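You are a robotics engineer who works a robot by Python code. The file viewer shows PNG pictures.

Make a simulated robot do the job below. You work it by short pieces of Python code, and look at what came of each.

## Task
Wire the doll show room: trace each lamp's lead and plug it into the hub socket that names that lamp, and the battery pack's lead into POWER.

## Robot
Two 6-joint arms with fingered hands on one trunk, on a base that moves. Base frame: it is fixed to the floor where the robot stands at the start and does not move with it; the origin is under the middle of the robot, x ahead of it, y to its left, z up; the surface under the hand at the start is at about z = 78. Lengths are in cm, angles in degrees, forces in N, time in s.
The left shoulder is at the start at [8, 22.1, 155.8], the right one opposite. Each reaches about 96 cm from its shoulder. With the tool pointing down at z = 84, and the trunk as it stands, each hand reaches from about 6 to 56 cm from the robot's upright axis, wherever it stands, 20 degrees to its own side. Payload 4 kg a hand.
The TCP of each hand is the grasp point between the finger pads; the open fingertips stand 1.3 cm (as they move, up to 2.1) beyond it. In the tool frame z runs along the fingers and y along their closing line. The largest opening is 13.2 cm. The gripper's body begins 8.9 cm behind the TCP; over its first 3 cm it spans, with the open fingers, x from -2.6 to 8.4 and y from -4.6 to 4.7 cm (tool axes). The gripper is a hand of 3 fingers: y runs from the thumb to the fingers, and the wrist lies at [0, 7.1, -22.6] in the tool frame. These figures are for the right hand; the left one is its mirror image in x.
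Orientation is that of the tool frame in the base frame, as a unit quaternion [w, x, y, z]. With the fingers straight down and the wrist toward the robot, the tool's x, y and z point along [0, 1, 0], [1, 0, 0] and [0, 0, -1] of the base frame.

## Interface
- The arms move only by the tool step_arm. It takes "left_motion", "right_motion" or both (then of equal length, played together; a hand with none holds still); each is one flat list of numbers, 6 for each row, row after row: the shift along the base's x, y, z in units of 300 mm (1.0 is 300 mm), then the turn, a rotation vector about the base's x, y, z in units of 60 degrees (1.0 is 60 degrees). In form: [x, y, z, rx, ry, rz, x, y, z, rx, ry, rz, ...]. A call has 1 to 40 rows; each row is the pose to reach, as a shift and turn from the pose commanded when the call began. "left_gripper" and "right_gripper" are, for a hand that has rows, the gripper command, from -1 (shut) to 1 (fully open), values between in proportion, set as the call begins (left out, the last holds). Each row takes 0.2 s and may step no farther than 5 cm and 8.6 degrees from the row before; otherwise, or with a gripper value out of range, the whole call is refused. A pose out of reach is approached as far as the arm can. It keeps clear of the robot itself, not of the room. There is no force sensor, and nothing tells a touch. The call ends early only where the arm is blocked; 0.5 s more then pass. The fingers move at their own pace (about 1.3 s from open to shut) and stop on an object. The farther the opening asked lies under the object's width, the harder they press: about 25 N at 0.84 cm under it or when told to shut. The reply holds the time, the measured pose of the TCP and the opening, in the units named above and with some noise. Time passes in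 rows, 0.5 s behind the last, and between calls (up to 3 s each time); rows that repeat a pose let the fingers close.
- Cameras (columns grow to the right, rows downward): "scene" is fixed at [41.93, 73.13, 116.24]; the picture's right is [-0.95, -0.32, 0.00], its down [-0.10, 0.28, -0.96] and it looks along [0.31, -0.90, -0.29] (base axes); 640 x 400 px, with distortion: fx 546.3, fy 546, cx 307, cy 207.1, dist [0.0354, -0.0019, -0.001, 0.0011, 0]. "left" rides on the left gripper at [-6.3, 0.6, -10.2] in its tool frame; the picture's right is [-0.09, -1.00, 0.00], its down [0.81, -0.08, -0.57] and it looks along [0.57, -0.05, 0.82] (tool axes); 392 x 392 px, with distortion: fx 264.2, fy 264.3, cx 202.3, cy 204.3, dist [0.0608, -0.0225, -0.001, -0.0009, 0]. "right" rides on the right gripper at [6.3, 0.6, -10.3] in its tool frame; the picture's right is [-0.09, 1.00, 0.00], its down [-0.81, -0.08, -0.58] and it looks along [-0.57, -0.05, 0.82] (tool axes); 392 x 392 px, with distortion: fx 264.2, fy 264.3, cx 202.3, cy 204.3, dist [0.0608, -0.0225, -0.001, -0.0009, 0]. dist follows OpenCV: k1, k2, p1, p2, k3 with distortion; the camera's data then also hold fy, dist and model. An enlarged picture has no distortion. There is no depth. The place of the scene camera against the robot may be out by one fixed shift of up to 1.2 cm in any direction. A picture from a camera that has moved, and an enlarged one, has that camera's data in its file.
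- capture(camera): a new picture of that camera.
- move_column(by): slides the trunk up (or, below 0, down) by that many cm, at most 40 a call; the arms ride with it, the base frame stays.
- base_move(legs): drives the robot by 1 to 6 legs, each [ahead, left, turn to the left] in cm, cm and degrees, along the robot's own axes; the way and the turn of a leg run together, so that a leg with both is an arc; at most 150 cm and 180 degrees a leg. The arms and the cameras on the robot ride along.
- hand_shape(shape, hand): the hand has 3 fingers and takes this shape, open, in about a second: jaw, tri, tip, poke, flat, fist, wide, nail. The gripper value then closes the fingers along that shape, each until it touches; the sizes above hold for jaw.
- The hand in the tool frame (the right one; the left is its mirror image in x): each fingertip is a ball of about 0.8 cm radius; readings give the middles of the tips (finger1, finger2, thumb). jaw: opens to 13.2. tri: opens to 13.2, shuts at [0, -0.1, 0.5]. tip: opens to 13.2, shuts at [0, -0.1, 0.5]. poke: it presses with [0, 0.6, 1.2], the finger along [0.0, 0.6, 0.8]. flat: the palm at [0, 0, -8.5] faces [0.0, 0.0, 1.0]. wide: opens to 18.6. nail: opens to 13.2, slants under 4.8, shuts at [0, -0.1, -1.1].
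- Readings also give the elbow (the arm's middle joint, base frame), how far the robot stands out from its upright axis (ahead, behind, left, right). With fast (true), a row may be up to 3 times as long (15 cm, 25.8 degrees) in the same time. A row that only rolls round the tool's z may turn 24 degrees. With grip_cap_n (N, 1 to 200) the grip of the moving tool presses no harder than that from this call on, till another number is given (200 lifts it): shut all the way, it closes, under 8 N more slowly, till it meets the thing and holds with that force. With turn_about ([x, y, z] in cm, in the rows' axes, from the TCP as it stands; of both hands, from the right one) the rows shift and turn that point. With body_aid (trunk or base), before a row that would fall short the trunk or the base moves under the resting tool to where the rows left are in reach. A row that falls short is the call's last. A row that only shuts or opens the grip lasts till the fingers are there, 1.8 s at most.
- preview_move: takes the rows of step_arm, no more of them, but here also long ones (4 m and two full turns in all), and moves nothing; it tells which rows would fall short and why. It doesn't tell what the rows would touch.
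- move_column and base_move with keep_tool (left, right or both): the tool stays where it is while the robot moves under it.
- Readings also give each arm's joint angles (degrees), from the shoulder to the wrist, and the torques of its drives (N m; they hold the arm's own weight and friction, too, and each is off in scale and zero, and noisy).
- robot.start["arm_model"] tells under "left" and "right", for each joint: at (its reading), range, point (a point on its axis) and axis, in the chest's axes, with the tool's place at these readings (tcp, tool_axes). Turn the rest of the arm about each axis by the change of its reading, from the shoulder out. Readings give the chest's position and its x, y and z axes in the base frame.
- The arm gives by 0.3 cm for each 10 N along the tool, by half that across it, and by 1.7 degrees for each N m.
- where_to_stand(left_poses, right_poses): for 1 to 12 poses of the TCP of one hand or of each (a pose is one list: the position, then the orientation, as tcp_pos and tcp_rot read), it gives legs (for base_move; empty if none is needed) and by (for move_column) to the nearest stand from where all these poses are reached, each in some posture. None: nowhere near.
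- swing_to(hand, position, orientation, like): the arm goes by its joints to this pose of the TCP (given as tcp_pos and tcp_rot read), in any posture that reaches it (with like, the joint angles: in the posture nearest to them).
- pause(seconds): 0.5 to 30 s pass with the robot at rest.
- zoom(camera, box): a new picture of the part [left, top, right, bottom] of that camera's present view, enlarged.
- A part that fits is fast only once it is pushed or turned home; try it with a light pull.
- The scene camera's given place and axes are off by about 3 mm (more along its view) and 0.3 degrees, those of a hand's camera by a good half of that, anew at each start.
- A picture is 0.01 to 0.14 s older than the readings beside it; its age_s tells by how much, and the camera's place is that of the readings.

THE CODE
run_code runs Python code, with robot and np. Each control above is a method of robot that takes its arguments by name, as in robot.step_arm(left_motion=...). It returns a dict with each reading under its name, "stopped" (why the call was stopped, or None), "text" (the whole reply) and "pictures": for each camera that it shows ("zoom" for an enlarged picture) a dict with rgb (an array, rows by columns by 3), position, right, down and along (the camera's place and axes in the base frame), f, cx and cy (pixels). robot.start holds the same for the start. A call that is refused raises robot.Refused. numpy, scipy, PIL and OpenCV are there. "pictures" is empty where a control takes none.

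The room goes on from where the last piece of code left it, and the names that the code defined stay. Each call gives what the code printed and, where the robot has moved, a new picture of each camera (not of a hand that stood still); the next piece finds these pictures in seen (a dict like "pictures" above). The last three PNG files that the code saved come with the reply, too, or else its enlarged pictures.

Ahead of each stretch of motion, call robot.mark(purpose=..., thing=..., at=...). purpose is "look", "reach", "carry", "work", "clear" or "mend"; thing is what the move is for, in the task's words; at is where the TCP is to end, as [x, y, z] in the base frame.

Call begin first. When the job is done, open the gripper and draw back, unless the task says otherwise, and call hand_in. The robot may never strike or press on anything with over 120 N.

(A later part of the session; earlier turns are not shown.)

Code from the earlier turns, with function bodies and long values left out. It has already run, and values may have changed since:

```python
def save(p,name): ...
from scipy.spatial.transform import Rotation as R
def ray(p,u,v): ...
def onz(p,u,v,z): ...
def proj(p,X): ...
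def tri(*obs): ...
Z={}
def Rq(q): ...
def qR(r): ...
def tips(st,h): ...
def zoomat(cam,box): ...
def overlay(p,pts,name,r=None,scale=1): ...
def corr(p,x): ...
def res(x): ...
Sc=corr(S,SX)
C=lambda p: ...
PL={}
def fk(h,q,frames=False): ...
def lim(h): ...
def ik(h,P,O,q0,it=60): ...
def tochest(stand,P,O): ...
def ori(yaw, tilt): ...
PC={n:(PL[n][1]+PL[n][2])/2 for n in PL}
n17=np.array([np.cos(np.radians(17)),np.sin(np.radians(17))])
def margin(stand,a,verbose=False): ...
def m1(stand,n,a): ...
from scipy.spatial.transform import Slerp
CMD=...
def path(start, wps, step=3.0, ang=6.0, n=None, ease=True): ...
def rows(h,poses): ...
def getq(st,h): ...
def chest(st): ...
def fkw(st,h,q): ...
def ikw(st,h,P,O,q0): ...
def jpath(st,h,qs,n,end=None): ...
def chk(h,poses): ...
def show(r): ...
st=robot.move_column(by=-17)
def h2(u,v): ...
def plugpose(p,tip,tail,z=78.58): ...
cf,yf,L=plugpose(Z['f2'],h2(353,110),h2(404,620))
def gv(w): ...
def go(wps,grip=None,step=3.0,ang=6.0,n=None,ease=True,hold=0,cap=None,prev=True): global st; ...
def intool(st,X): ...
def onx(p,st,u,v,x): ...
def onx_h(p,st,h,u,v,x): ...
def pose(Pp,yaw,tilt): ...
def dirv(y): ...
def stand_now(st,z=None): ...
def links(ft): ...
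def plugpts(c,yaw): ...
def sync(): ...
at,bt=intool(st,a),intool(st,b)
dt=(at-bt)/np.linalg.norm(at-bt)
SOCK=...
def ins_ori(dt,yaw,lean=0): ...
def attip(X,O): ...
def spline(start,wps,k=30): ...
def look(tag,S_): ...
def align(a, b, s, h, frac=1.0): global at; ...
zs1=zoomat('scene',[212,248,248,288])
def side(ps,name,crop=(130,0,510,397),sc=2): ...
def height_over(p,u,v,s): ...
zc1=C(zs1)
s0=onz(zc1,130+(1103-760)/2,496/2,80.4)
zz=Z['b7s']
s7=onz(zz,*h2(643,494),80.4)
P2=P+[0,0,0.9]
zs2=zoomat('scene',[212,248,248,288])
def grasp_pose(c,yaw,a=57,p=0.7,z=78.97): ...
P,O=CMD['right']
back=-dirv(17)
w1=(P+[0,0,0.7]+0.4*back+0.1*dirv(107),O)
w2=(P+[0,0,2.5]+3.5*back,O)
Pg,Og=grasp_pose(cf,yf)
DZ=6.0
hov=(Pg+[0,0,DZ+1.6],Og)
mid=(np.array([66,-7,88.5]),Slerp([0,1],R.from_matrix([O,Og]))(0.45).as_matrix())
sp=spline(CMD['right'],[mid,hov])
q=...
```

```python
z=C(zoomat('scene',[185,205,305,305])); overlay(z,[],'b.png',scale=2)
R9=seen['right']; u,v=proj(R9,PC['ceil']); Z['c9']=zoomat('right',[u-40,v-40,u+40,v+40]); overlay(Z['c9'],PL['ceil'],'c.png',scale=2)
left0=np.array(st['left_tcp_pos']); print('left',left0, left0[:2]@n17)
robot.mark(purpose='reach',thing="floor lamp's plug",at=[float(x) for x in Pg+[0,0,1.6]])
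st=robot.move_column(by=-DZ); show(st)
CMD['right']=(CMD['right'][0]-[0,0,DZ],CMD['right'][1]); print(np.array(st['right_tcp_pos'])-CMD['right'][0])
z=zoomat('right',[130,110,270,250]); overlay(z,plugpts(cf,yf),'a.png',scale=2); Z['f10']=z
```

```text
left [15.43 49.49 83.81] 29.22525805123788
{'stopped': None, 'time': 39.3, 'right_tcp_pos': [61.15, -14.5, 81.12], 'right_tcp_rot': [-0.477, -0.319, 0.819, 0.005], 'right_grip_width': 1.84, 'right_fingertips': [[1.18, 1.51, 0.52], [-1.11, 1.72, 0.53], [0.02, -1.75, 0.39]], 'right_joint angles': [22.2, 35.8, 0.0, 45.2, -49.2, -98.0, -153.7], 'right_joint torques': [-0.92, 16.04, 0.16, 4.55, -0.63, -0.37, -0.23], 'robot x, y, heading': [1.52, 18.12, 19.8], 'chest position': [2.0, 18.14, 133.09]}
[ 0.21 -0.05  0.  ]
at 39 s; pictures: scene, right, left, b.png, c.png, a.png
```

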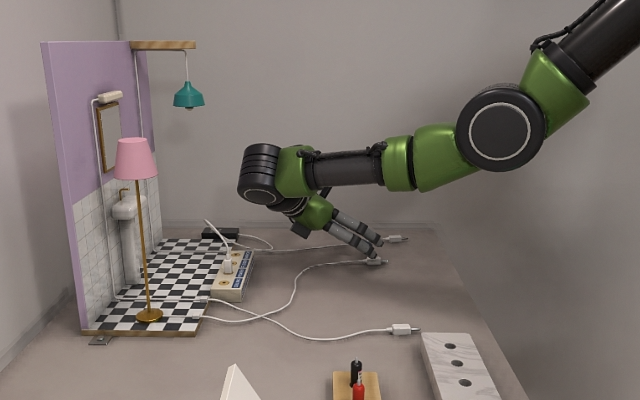

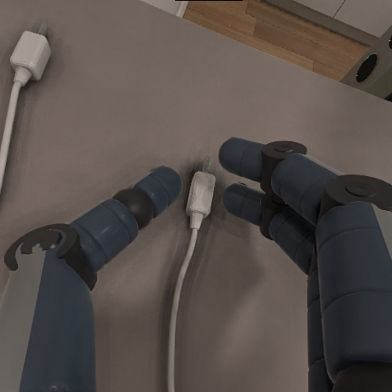

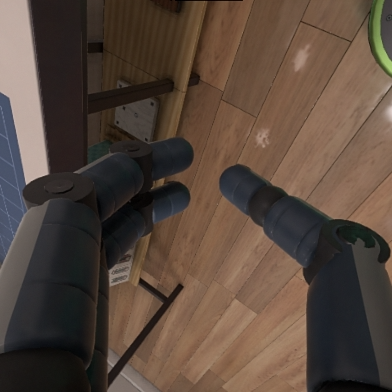

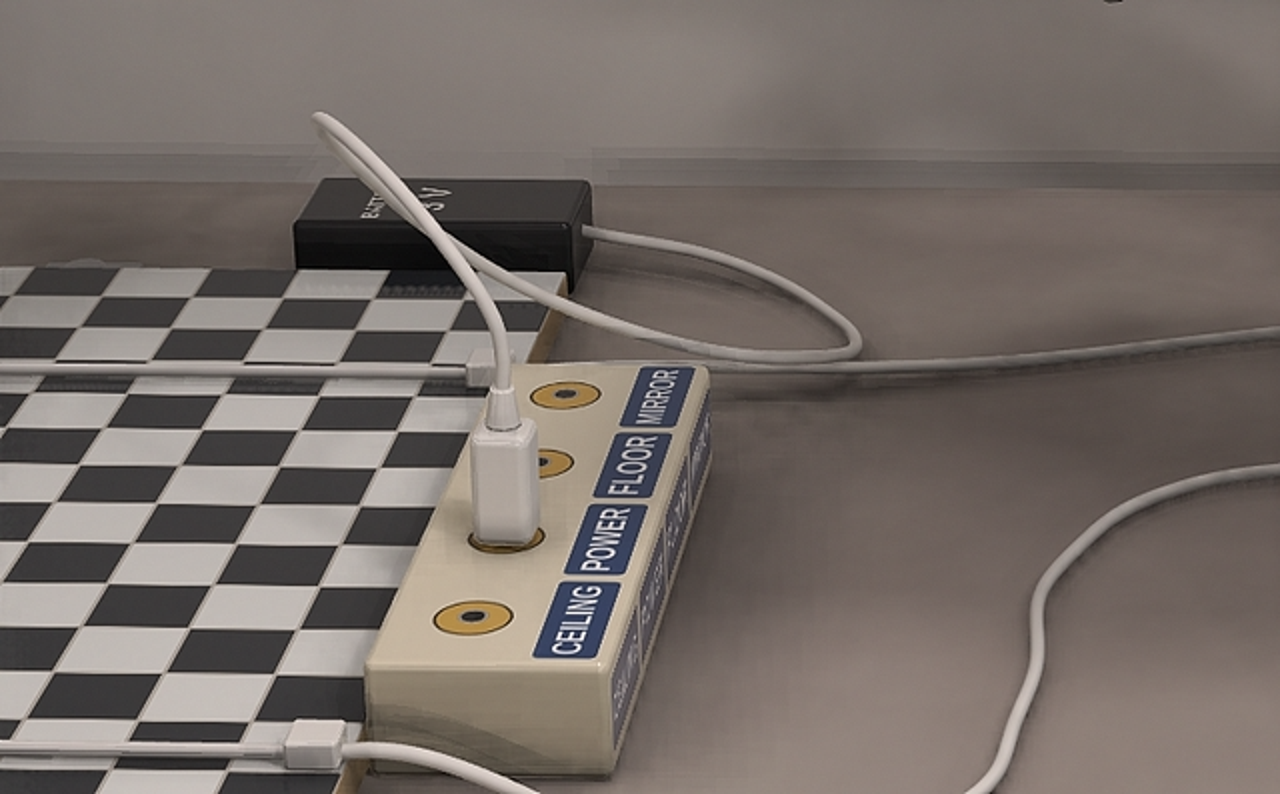

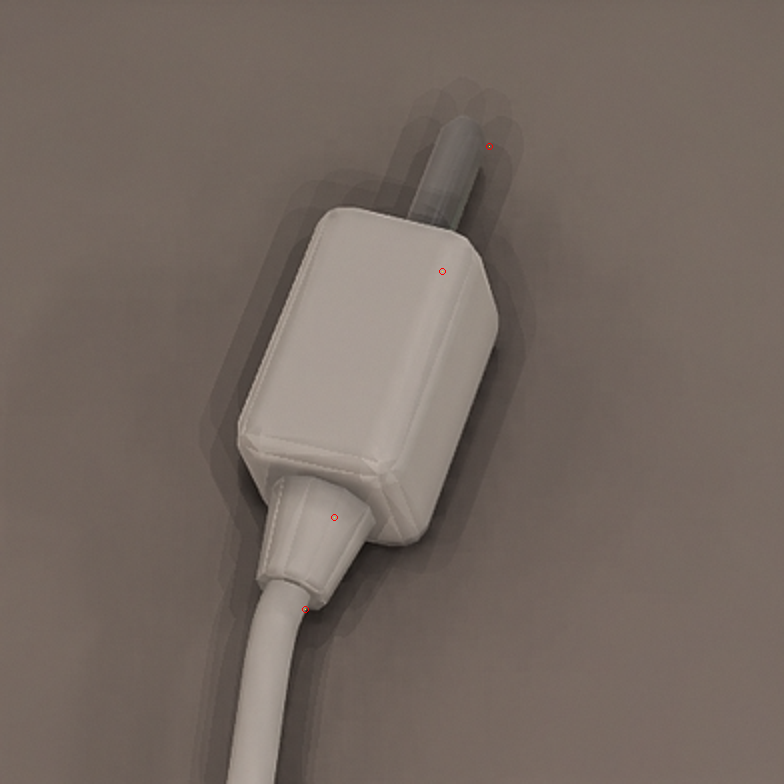

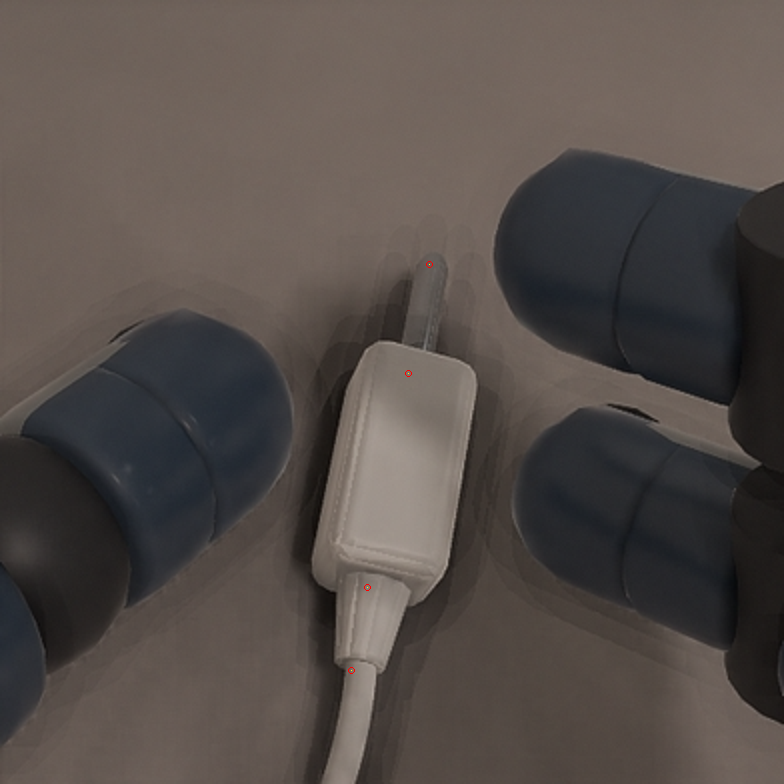

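```python
Pg2=Pg+[-0.05,0.05,-0.05]
robot.mark(purpose='reach',thing="floor lamp's plug",at=[float(x) for x in Pg2])
go([(Pg2,Og)],n=3)
print(tips(st,'right'))
z=zoomat('right',[130,110,270,250]); overlay(z,plugpts(cf,yf),'a.png',scale=2)
u,v=proj(Sc,cf); z=C(zoomat('scene',[u-40,v-35,u+40,v+20])); overlay(z,tips(st,'right'),'b.png',0.78,scale=2)
```

```text
t 40.5 stopped None tcp [ 61.19 -14.48  79.69] err [ 0.3  -0.08  0.22] [-0.25  0.23  0.14] w 1.76 q [  22.1   37.4   39.7  -49.1  -95.5 -150.6] tq [-1.66, 12.93, 0.04, 3.33, 1.42, 0.52, 0.4] chest z 133.08
[[ 59.6  -14.04  80.79]
 [ 60.27 -12.69  79.06]
 [ 61.75 -15.92  78.91]]
at 40 s; pictures: scene, right, a.png, b.png
```

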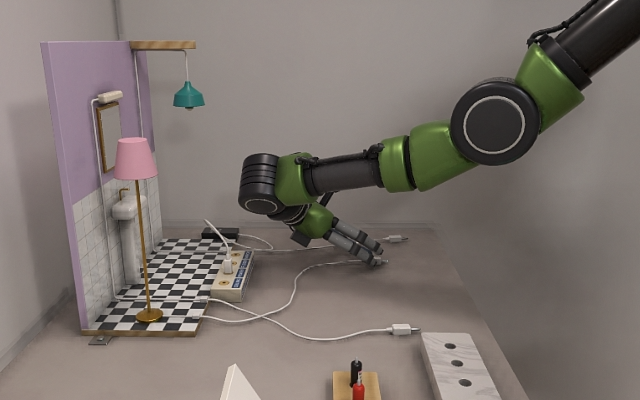

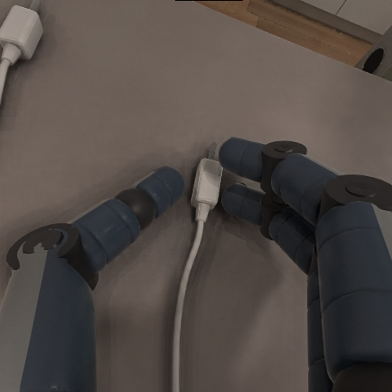

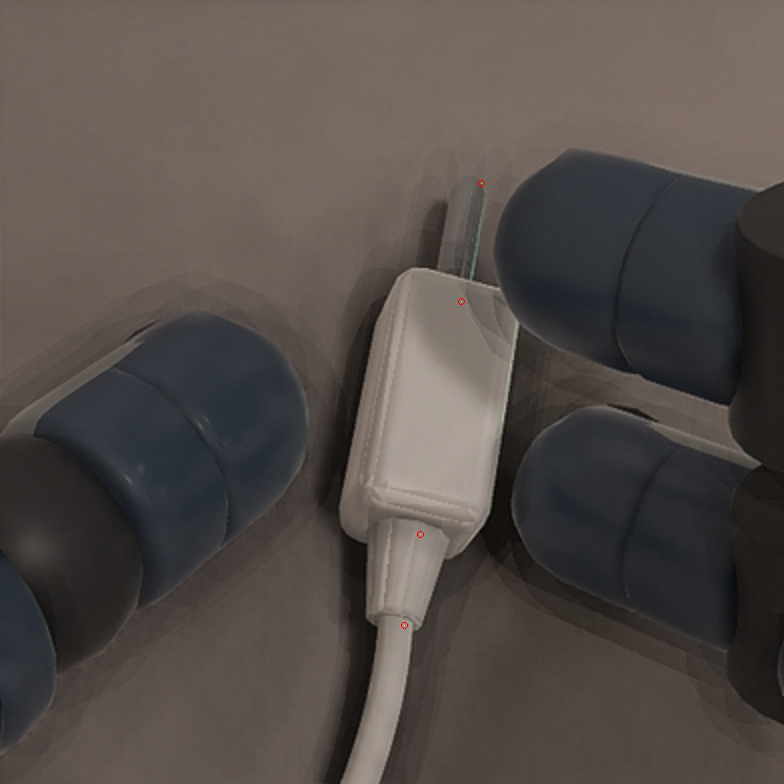

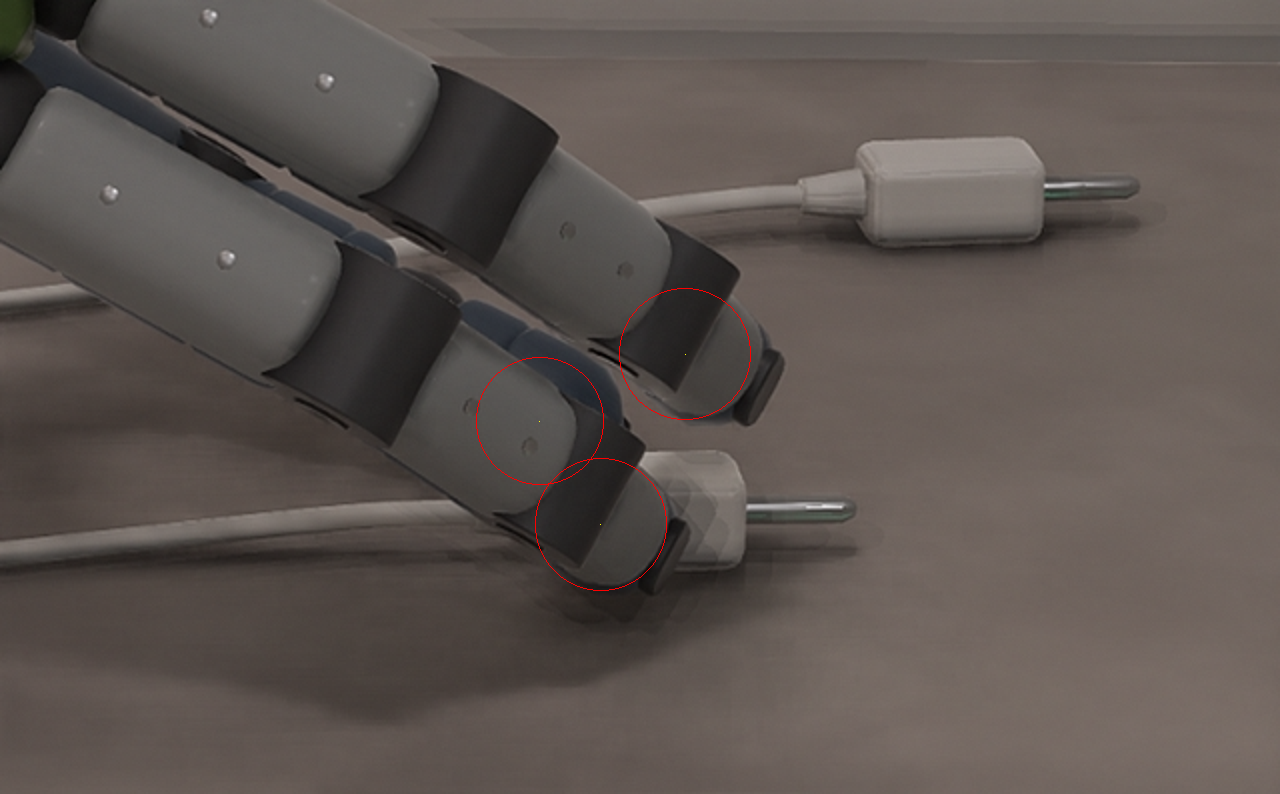

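```python
P,O=CMD['right']
go([(P,O)],n=1,grip=-1,cap=20)
print(st['right_fingertips'])
Rr=R.from_rotvec(dirv(yf+90)*np.radians(-15)).as_matrix()
P2=P+[0,0,4]+1.0*dirv(yf)+1.0*dirv(yf+90)
robot.mark(purpose='carry',thing="floor lamp's plug",at=[float(x) for x in P2])
go([(P2,Rr@O)],n=4,hold=1)
print(st['right_fingertips'],tips(st,'right'))
def heldlook(tag):
    z=zoomat('right',[160,120,260,230]); overlay(z,[],'a.png',scale=2); Z[tag+'h']=z
    u,v=proj(Sc,st['right_tcp_pos']); z=C(zoomat('scene',[u-35,v-22,u+45,v+28])); overlay(z,[],'b.png',scale=2); Z[tag+'s']=z
heldlook('f11')
```

```text
t 41.8 stopped None tcp [ 61.12 -14.48  79.68] err [ 0.23 -0.08  0.21] [0.38 0.33 0.33] w 0.53 q [  22.2   37.4   39.7  -48.8  -95.5 -150.8] tq [-0.78, 13.93, 0.2, 3.33, 0.33, 0.27, 0.21] chest z 133.07
[[1.23, -0.07, 0.19], [-1.24, 1.44, 0.46], [-0.01, -0.64, 0.16]]
t 43.2 stopped None tcp [ 61.61 -13.24  83.51] err [ 0.12 -0.13  0.04] [0.16 0.09 0.05] w 0.44 q [  22.6   26.9   70.7  -43.8  -99.7 -155.8] tq [-0.64, 14.62, 0.0, 5.07, -0.67, -0.19, -0.25] chest z 132.95
[[1.19, 0.1, 0.32], [-1.17, 1.28, 0.5], [-0.03, -0.79, 0.3]] [[ 60.74 -13.94  84.04]
 [ 61.16 -11.68  82.73]
 [ 61.9  -13.9   83.07]]
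at 43 s; pictures: scene, right, a.png, b.png
```

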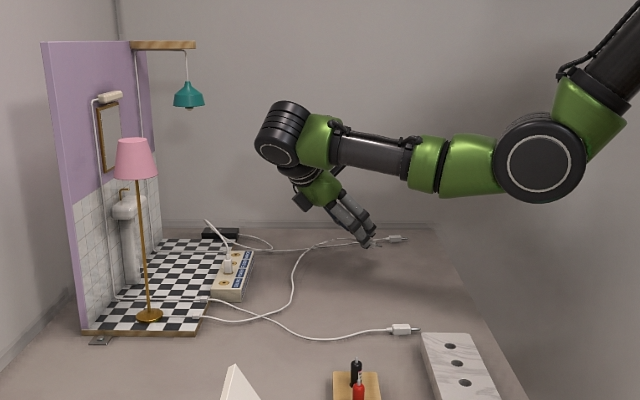

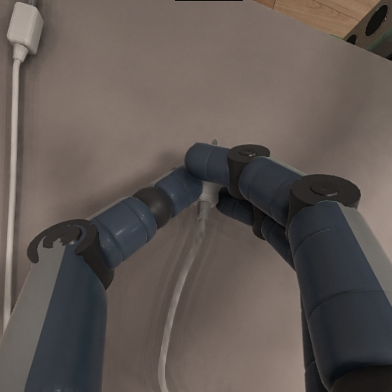

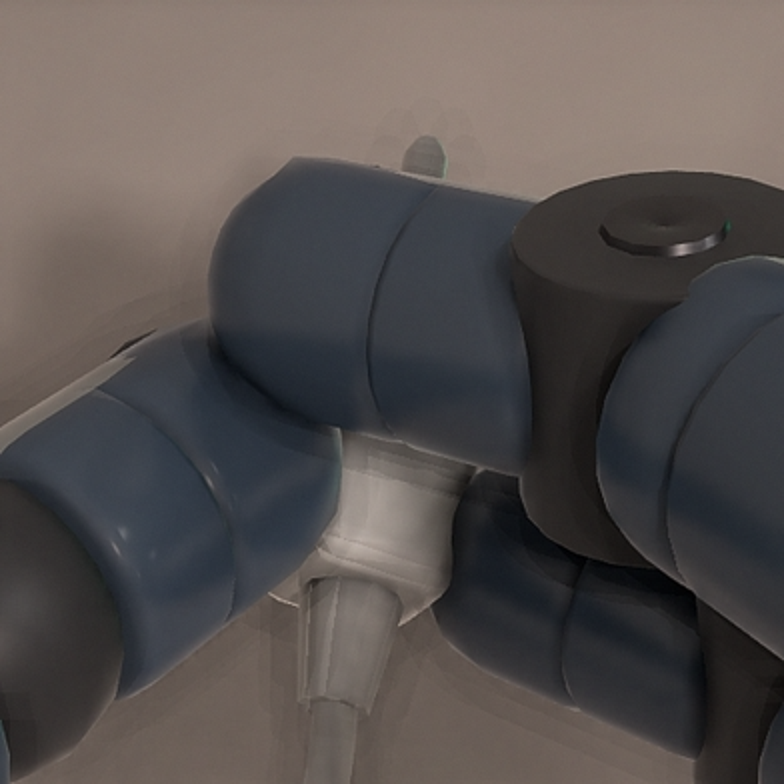

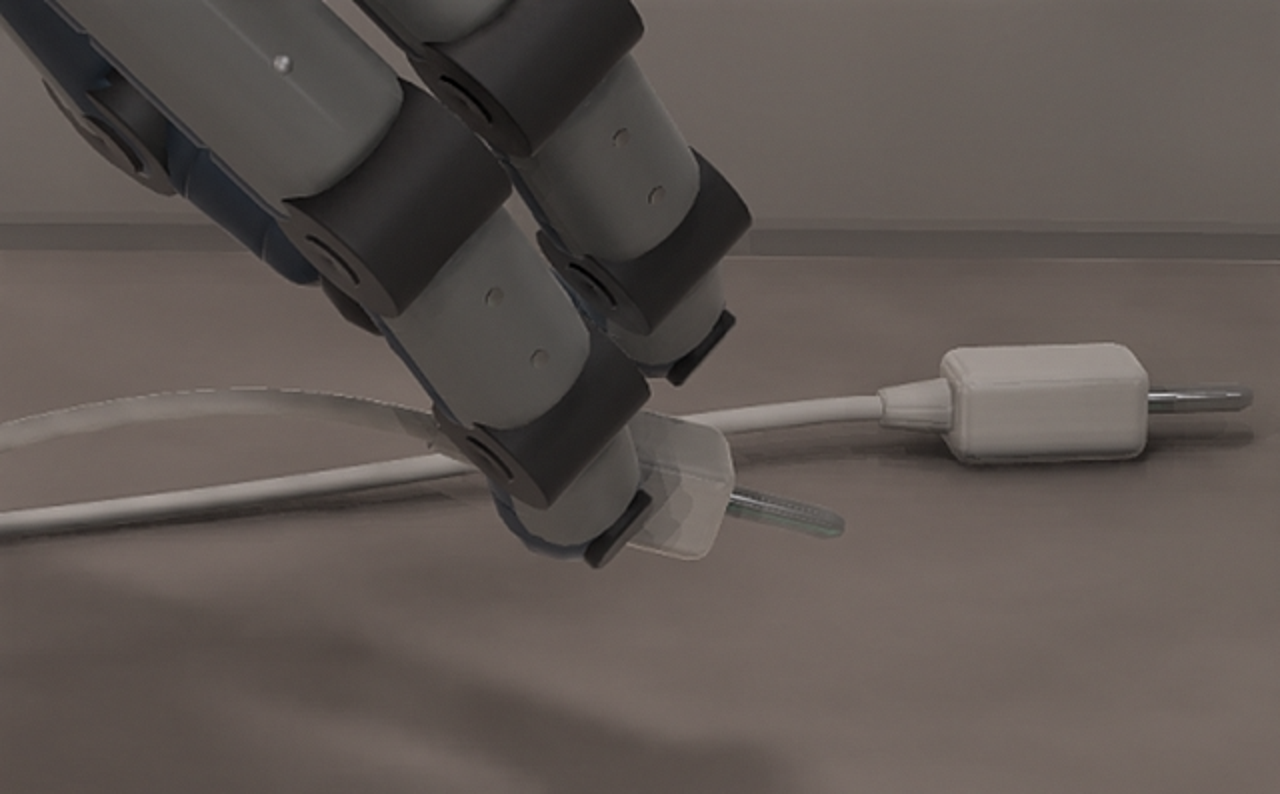

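```python
def held(tag,tiph,tips_,tailh,tails):
    global at,dt
    a,ea=tri((Z[tag+'h'],*h2(*tiph)),(Z[tag+'s'],*h2(*tips_))); b,eb=tri((Z[tag+'h'],*h2(*tailh)),(Z[tag+'s'],*h2(*tails)))
    at,bt=intool(st,a),intool(st,b); dt=(at-bt)/np.linalg.norm(at-bt)
    print(a,ea,b,eb,np.linalg.norm(a-b),'at',at,'dt',dt,[round(float((at-np.array(f))@dt),2) for f in st['right_fingertips']])
held('f11',(426,141),(844,528),(335,706),(432,428))
Oi=ins_ori(dt,32)
wps=[attip([63,-8.5,84.5],ins_ori(dt,23,32)),attip([72,-4.5,84.5],ins_ori(dt,29,6)),attip(SOCK['floor']+[0,0,2.2],Oi)]
sp=spline(CMD['right'],wps)
q=getq(st,'right')
for P,O in sp[2::3]+[attip(SOCK['floor']+[0,0,-1.5],Oi)]:
    q,e=ikw(st,'right',P,O,q); print(P,P+O@at,q.round(0),round(e,1))
robot.mark(purpose='carry',thing="floor lamp's plug",at=[float(x) for x in wps[-1][0]])
if go(sp,step=2.2,ang=6,hold=1): look('f12',SOCK['floor'])
```

```text
[ 58.68 -13.97  81.54] [0.050065888214972286, 0.05006588821495136] [ 62.86 -12.39  82.77] [0.04145863811570349, 0.04145863811568376] 4.637235872234333 at [0.72 0.66 3.47] dt [0.5  0.2  0.84] [2.53, 3.33, 3.33]
[ 61.53 -12.22  84.59] [ 58.91 -12.86  82.19] [  23.   23.   82.  -39.  -99. -156.] 0.0
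[ 61.7  -11.32  85.66] [ 59.44 -11.82  82.89] [  23.   19.   91.  -35.  -98. -155.] 0.0
[ 62.12 -10.4   86.62] [ 60.27 -10.72  83.54] [  24.   16.   99.  -29.  -95. -154.] 0.0
[62.92 -9.43 87.43] [61.51 -9.56 84.11] [  26.   13.  105.  -24.  -91. -152.] 0.0
[64.22 -8.41 88.03] [63.28 -8.33 84.55] [  27.   11.  109.  -19.  -86. -149.] 0.0
[66.14 -7.34 88.36] [65.67 -7.05 84.8 ] [  28.    9.  110.  -13.  -79. -147.] 0.0
[68.74 -6.22 88.35] [68.74 -5.7  84.78] [  29.    8.  109.   -8.  -70. -146.] 0.0
[72.08 -5.08 87.92] [72.49 -4.34 84.42] [  29.    9.  105.   -3.  -60. -145.] 0.0
[76.11 -3.93 87.08] [76.65 -3.09 83.62] [  28.   13.   97.   -2.  -53. -144.] 0.0
[80.5  -2.78 86.01] [81.17 -1.84 82.6 ] [  27.   18.   87.   -0.  -46. -144.] 0.0
[80.5  -2.78 82.31] [81.17 -1.84 78.9 ] [  27.   17.   82.   -0.  -40. -144.] 0.0
t 47.8 stopped None tcp [80.71 -2.81 86.12] err [ 0.21 -0.03  0.11] [-0.07  0.02  0.11] w 0.25 q [  27.4   17.2   88.1    0.4  -46.4 -144.5] tq [-0.93, 12.67, 0.21, 5.63, 0.28, 1.28, -0.11] chest z 132.95
pred tip [81.37 -1.87 82.71] px hand [353.94 539.62] [428.54 246.48] scene [633.01 384.11] [655.07 559.5 ]
at 48 s; pictures: scene, right, b.png, a.png
```

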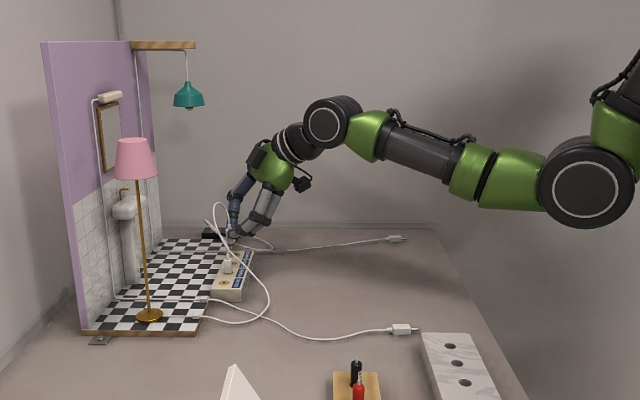

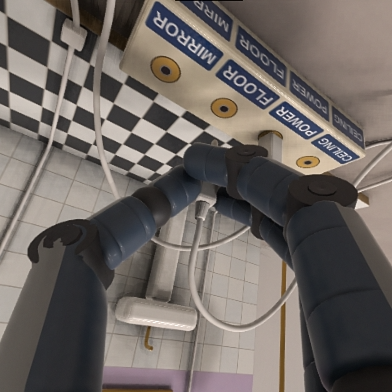

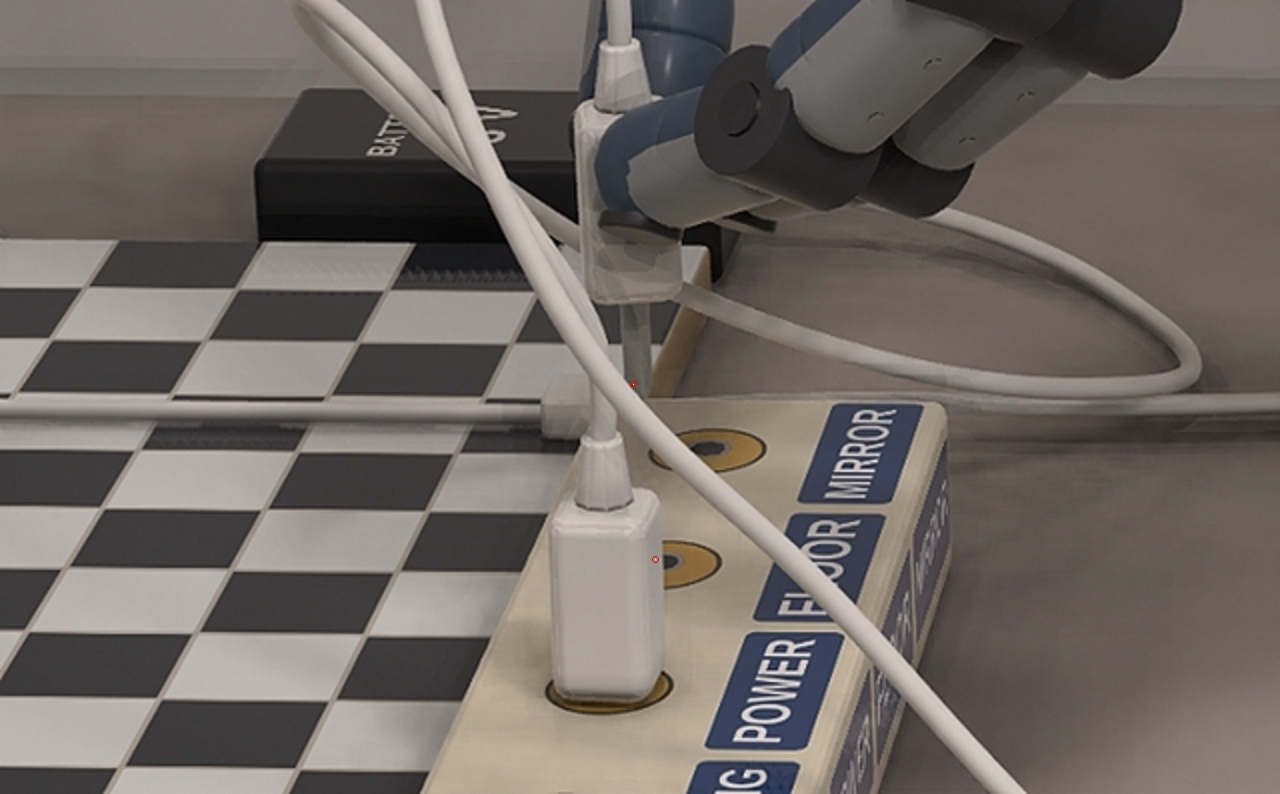

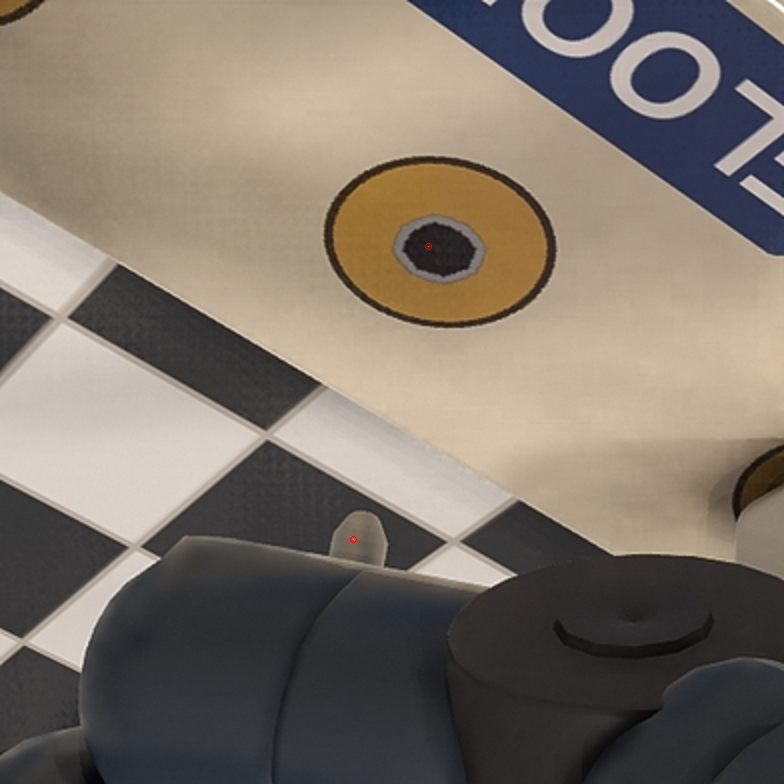

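```python
zs,zh=Z['f12s'],Z['f12h']
a,ea=tri((zh,*h2(361,518)),(zs,*h2(640,395))); s,es=tri((zh,*h2(439,249)),(zs,*h2(660,563)))
print(a,ea,s,es,s-a)
z2=zoomat('right',[165,125,255,235])
bp=a-Rq(st['right_tcp_rot']).apply(dt)*4.6
overlay(z2,[a,bp],'a.png',scale=2); print((proj(z2,bp)+.5)*2-.5,(proj(zs,bp)+.5)*2-.5)
```

```text
[81.31 -1.9  82.57] [0.010661063496064594, 0.010661063496066854] [81.1  -1.79 80.4 ] [0.018614495519023142, 0.018614495519025245] [-0.21  0.1  -2.17]
[336.15 670.09] [621.57  42.48]
at 48 s; pictures: a.png
```

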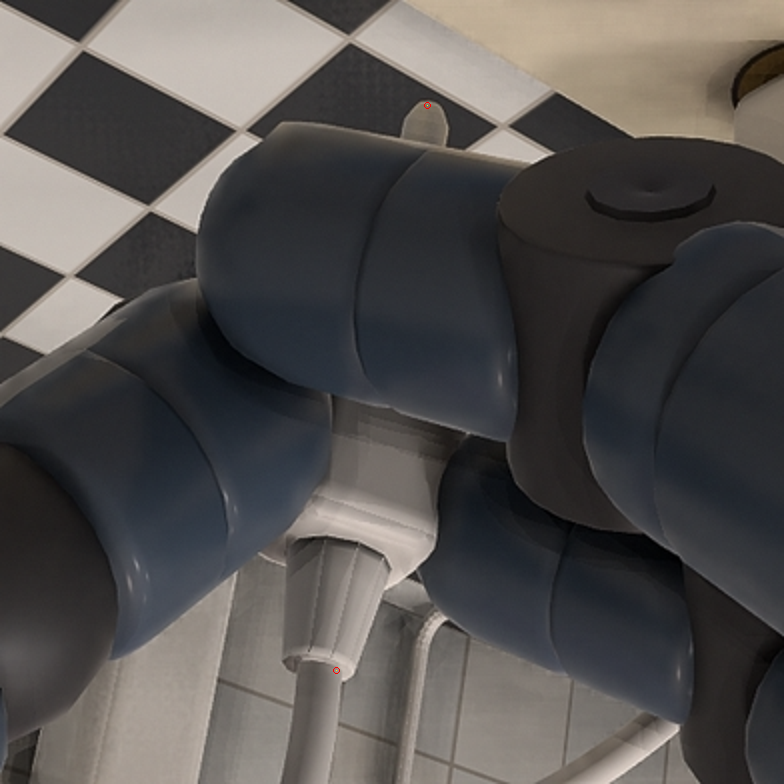

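```python
b,eb=tri((z2,*h2(319,664)),(zs,*h2(619,46))); print(b,eb,np.linalg.norm(a-b),(a-b)/np.linalg.norm(a-b))
P,O=align(a,b,s,0.4)
robot.mark(purpose='carry',thing="floor lamp's plug",at=[float(x) for x in P])
go([(P,O)],n=3,hold=1)
look('f13',s)
```

```text
[81.4  -1.95 87.12] [0.024456208241934507, 0.024456208241957725] 4.551625160227686 [-0.02  0.01 -1.  ]
t 48.8 stopped None tcp [80.48 -2.49 84.37] err [0.26 0.14 0.13] [0.24 0.11 0.21] w 0.25 q [  27.1   15.9   86.7   -0.3  -42.6 -144.1] tq [-0.77, 11.9, 0.29, 5.8, 0.17, 1.32, -0.03] chest z 132.95
pred tip [81.15 -1.6  80.83] px hand [393.47 426.66] [391.3  351.88] scene [636.51 458.02] [648.33 484.51]
at 49 s; pictures: scene, right, b.png, a.png
```

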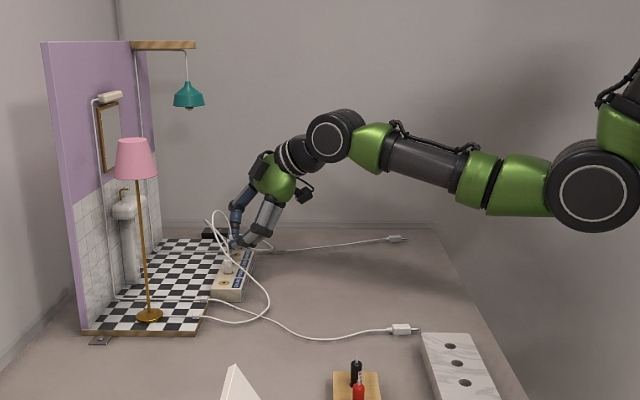

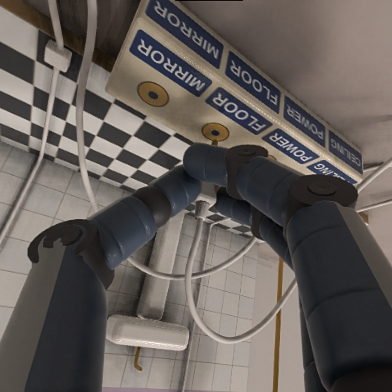

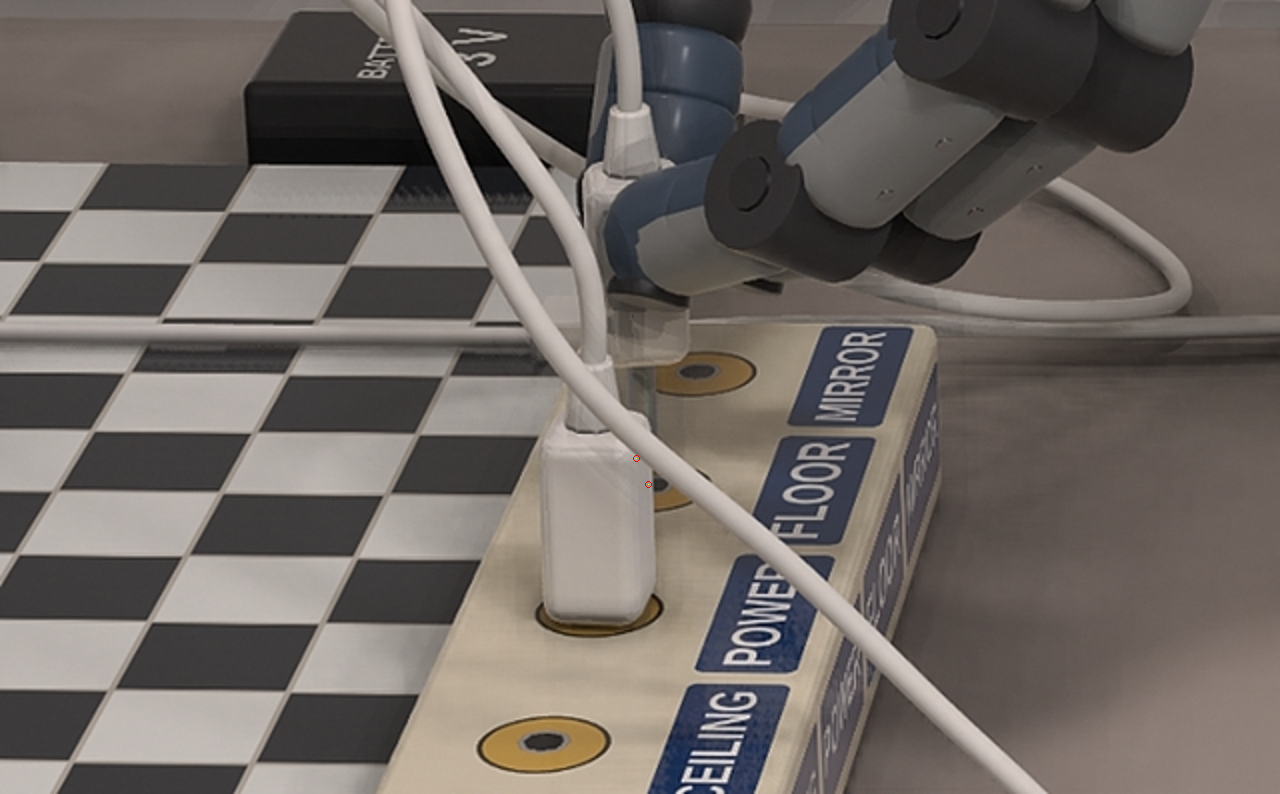

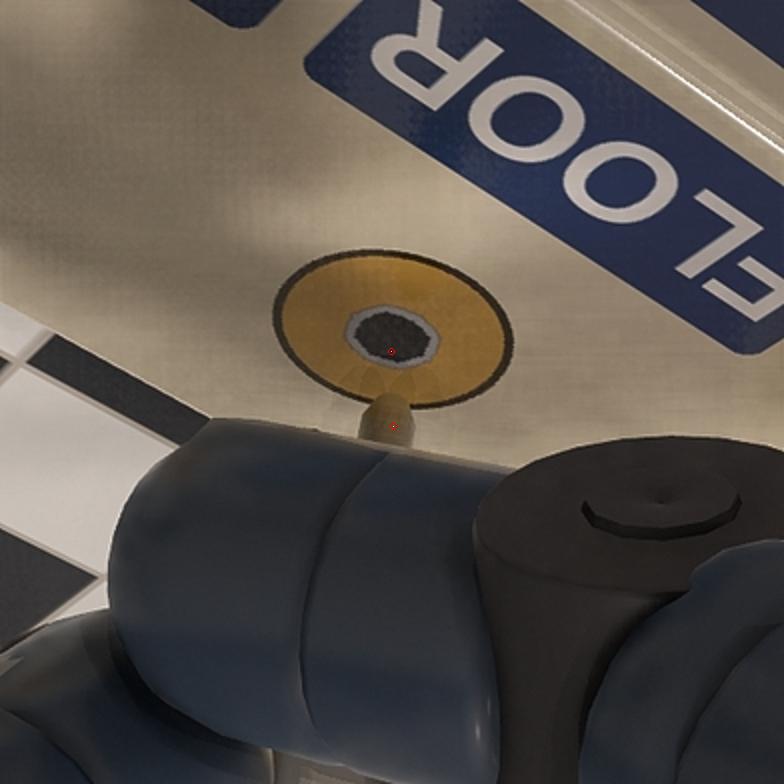

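```python
zs,zh=Z['f13s'],Z['f13h']
a,ea=tri((zh,*h2(390,400)),(zs,*h2(645,458))); s,es=tri((zh,*h2(393,336)),(zs,*h2(649,485)))
print(a,ea,s,es,s-a)
P1,O=align(a,None,s,0.1); P2=P1+[0,0,-0.8]; Ptouch=P1+[0,0,-0.1]
robot.mark(purpose='work',thing="floor lamp's plug into FLOOR",at=[float(x) for x in P2])
go([(P1,O),(P2,O)],n=4,ease=False,hold=1)
print(st['right_fingertips'])
look('f14',s)
```

```text
[81.1  -1.75 80.76] [0.021711019122609775, 0.02171101912259865] [81.1  -1.84 80.35] [0.037874407701504784, 0.03787440770150727] [-0.   -0.09 -0.41]
t 50.5 stopped None tcp [80.36 -2.92 83.34] err [ 0.14 -0.19  0.21] [0.15 0.06 0.18] w 0.27 q [  27.4   15.8   85.1    0.1  -40.7 -144.6] tq [-0.51, 10.32, 0.28, 4.57, -0.03, 0.7, -0.21] chest z 133.02
[[1.22, -0.07, 0.13], [-1.3, 1.17, 0.57], [-0.03, -0.82, 0.3]]
pred tip [80.98 -2.18 79.73] px hand [390.79 330.34] [393.41 448.55] scene [653.61 489.07] [630.85 452.61]
at 50 s; pictures: scene, right, b.png, a.png
```

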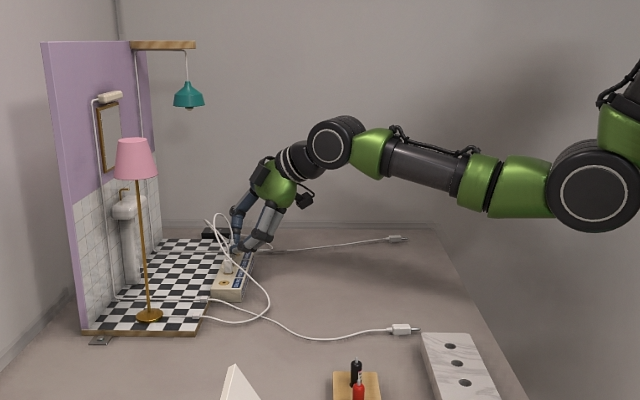

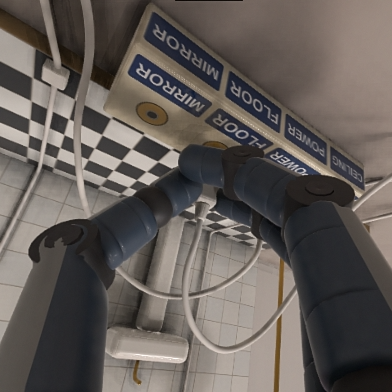

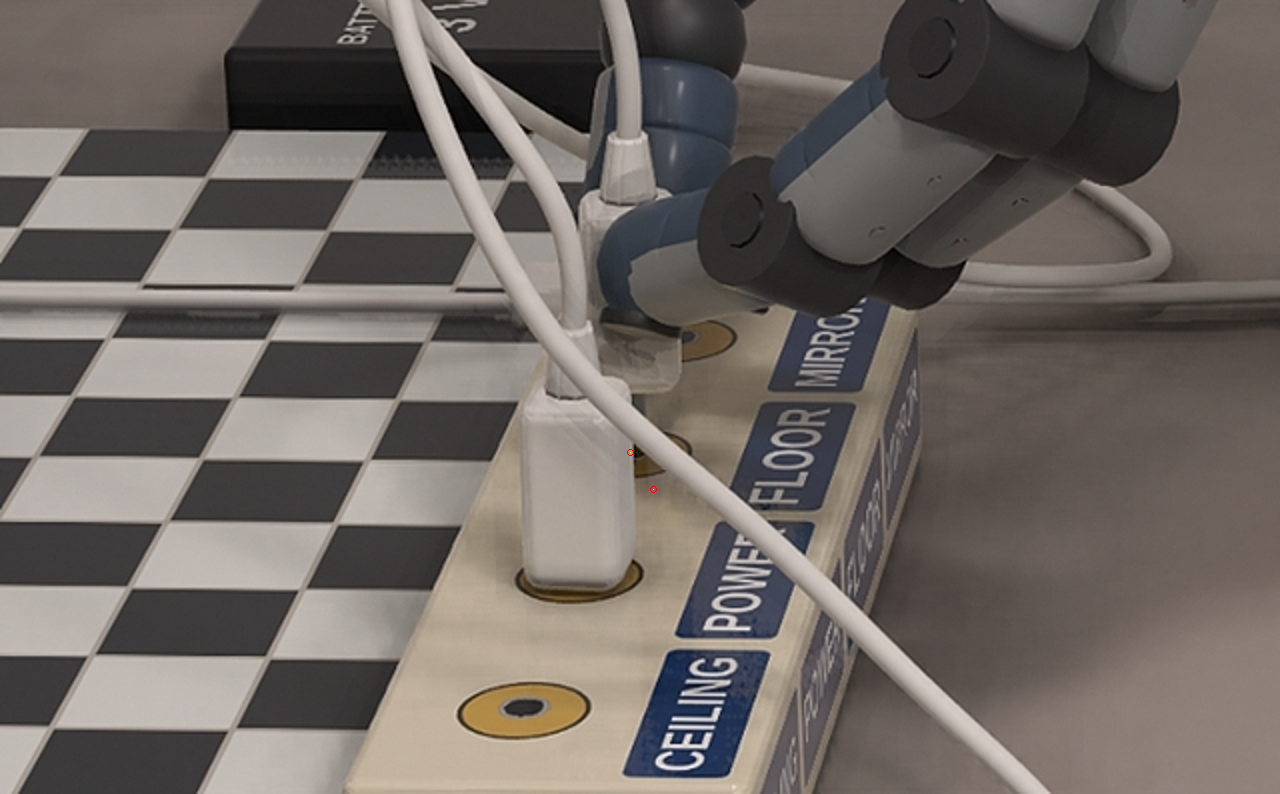

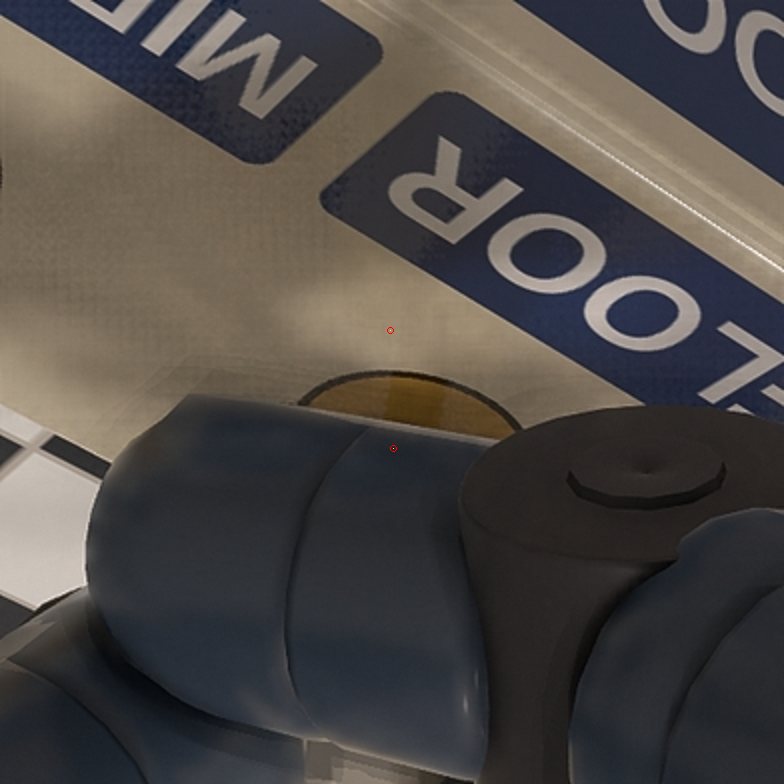

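```python
P,O=CMD['right']; P2=P+[0,0,-1.5]
robot.mark(purpose='work',thing="floor lamp's plug into FLOOR",at=[float(x) for x in P2])
go([(P2,O)],n=5,ease=False,hold=1)
print(st['right_fingertips'])
zs1=C(zoomat('scene',[214,236,250,278])); 
overlay(zs1,[s+[0,0,3.27+0.05],s,SOCK['batt']+[-0.13,0.15,3.27]],'b.png',scale=2); print((proj(zs1,s+[0,0,3.32])+.5)*2-.5)
```

```text
t 51.9 stopped None tcp [80.39 -2.7  82.3 ] err [0.17 0.03 0.67] [ 0.36 -0.5   0.09] w 0.31 q [  27.3   15.5   83.5    0.1  -38.6 -144.4] tq [-0.48, 6.16, 0.12, 1.75, -0.46, -1.01, -0.67] chest z 133.05
[[1.25, -0.17, 0.12], [-1.3, 1.17, 0.57], [-0.03, -0.82, 0.3]]
[624.01 159.67]
at 52 s; pictures: scene, right, b.png
```

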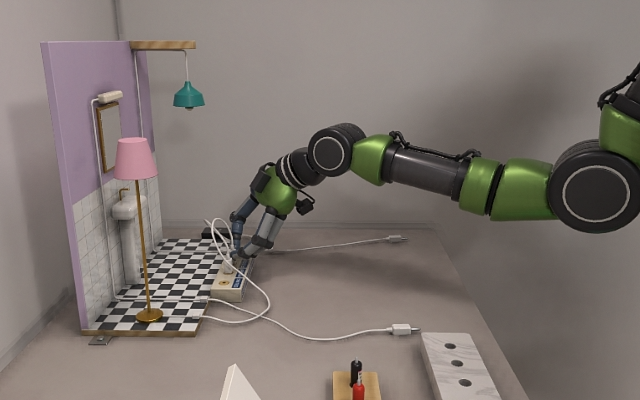

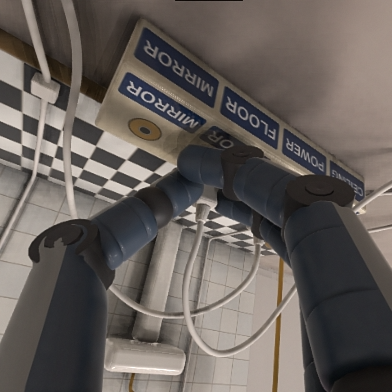

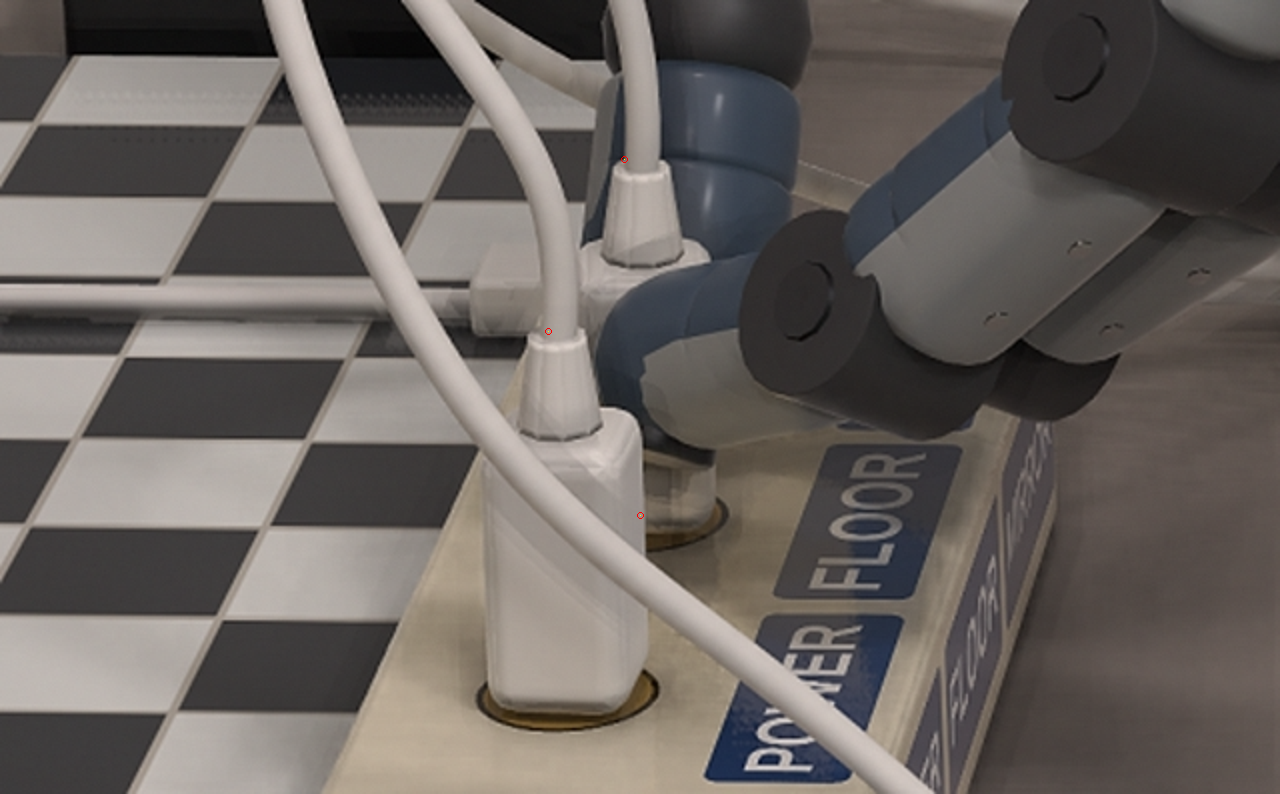

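```python
P,O=CMD['right']; P2=P+[0,0,0.9]
robot.mark(purpose='work',thing="floor lamp's plug, light pull",at=[float(x) for x in P2])
go([(P2,O)],n=2,ease=False,hold=1)
zs2=zoomat('scene',[214,236,250,278]); side([zs1,zs2],'b.png')
```

```text
t 52.9 stopped None tcp [80.37 -2.89 82.52] err [ 0.15 -0.16 -0.01] [0.09 0.19 0.13] w 0.22 q [  27.3   15.6   84.1   -0.1  -39.8 -144.5] tq [-0.17, 12.73, -0.1, 6.64, -0.11, 1.36, -0.1] chest z 133.05
at 53 s; pictures: scene, b.png
```

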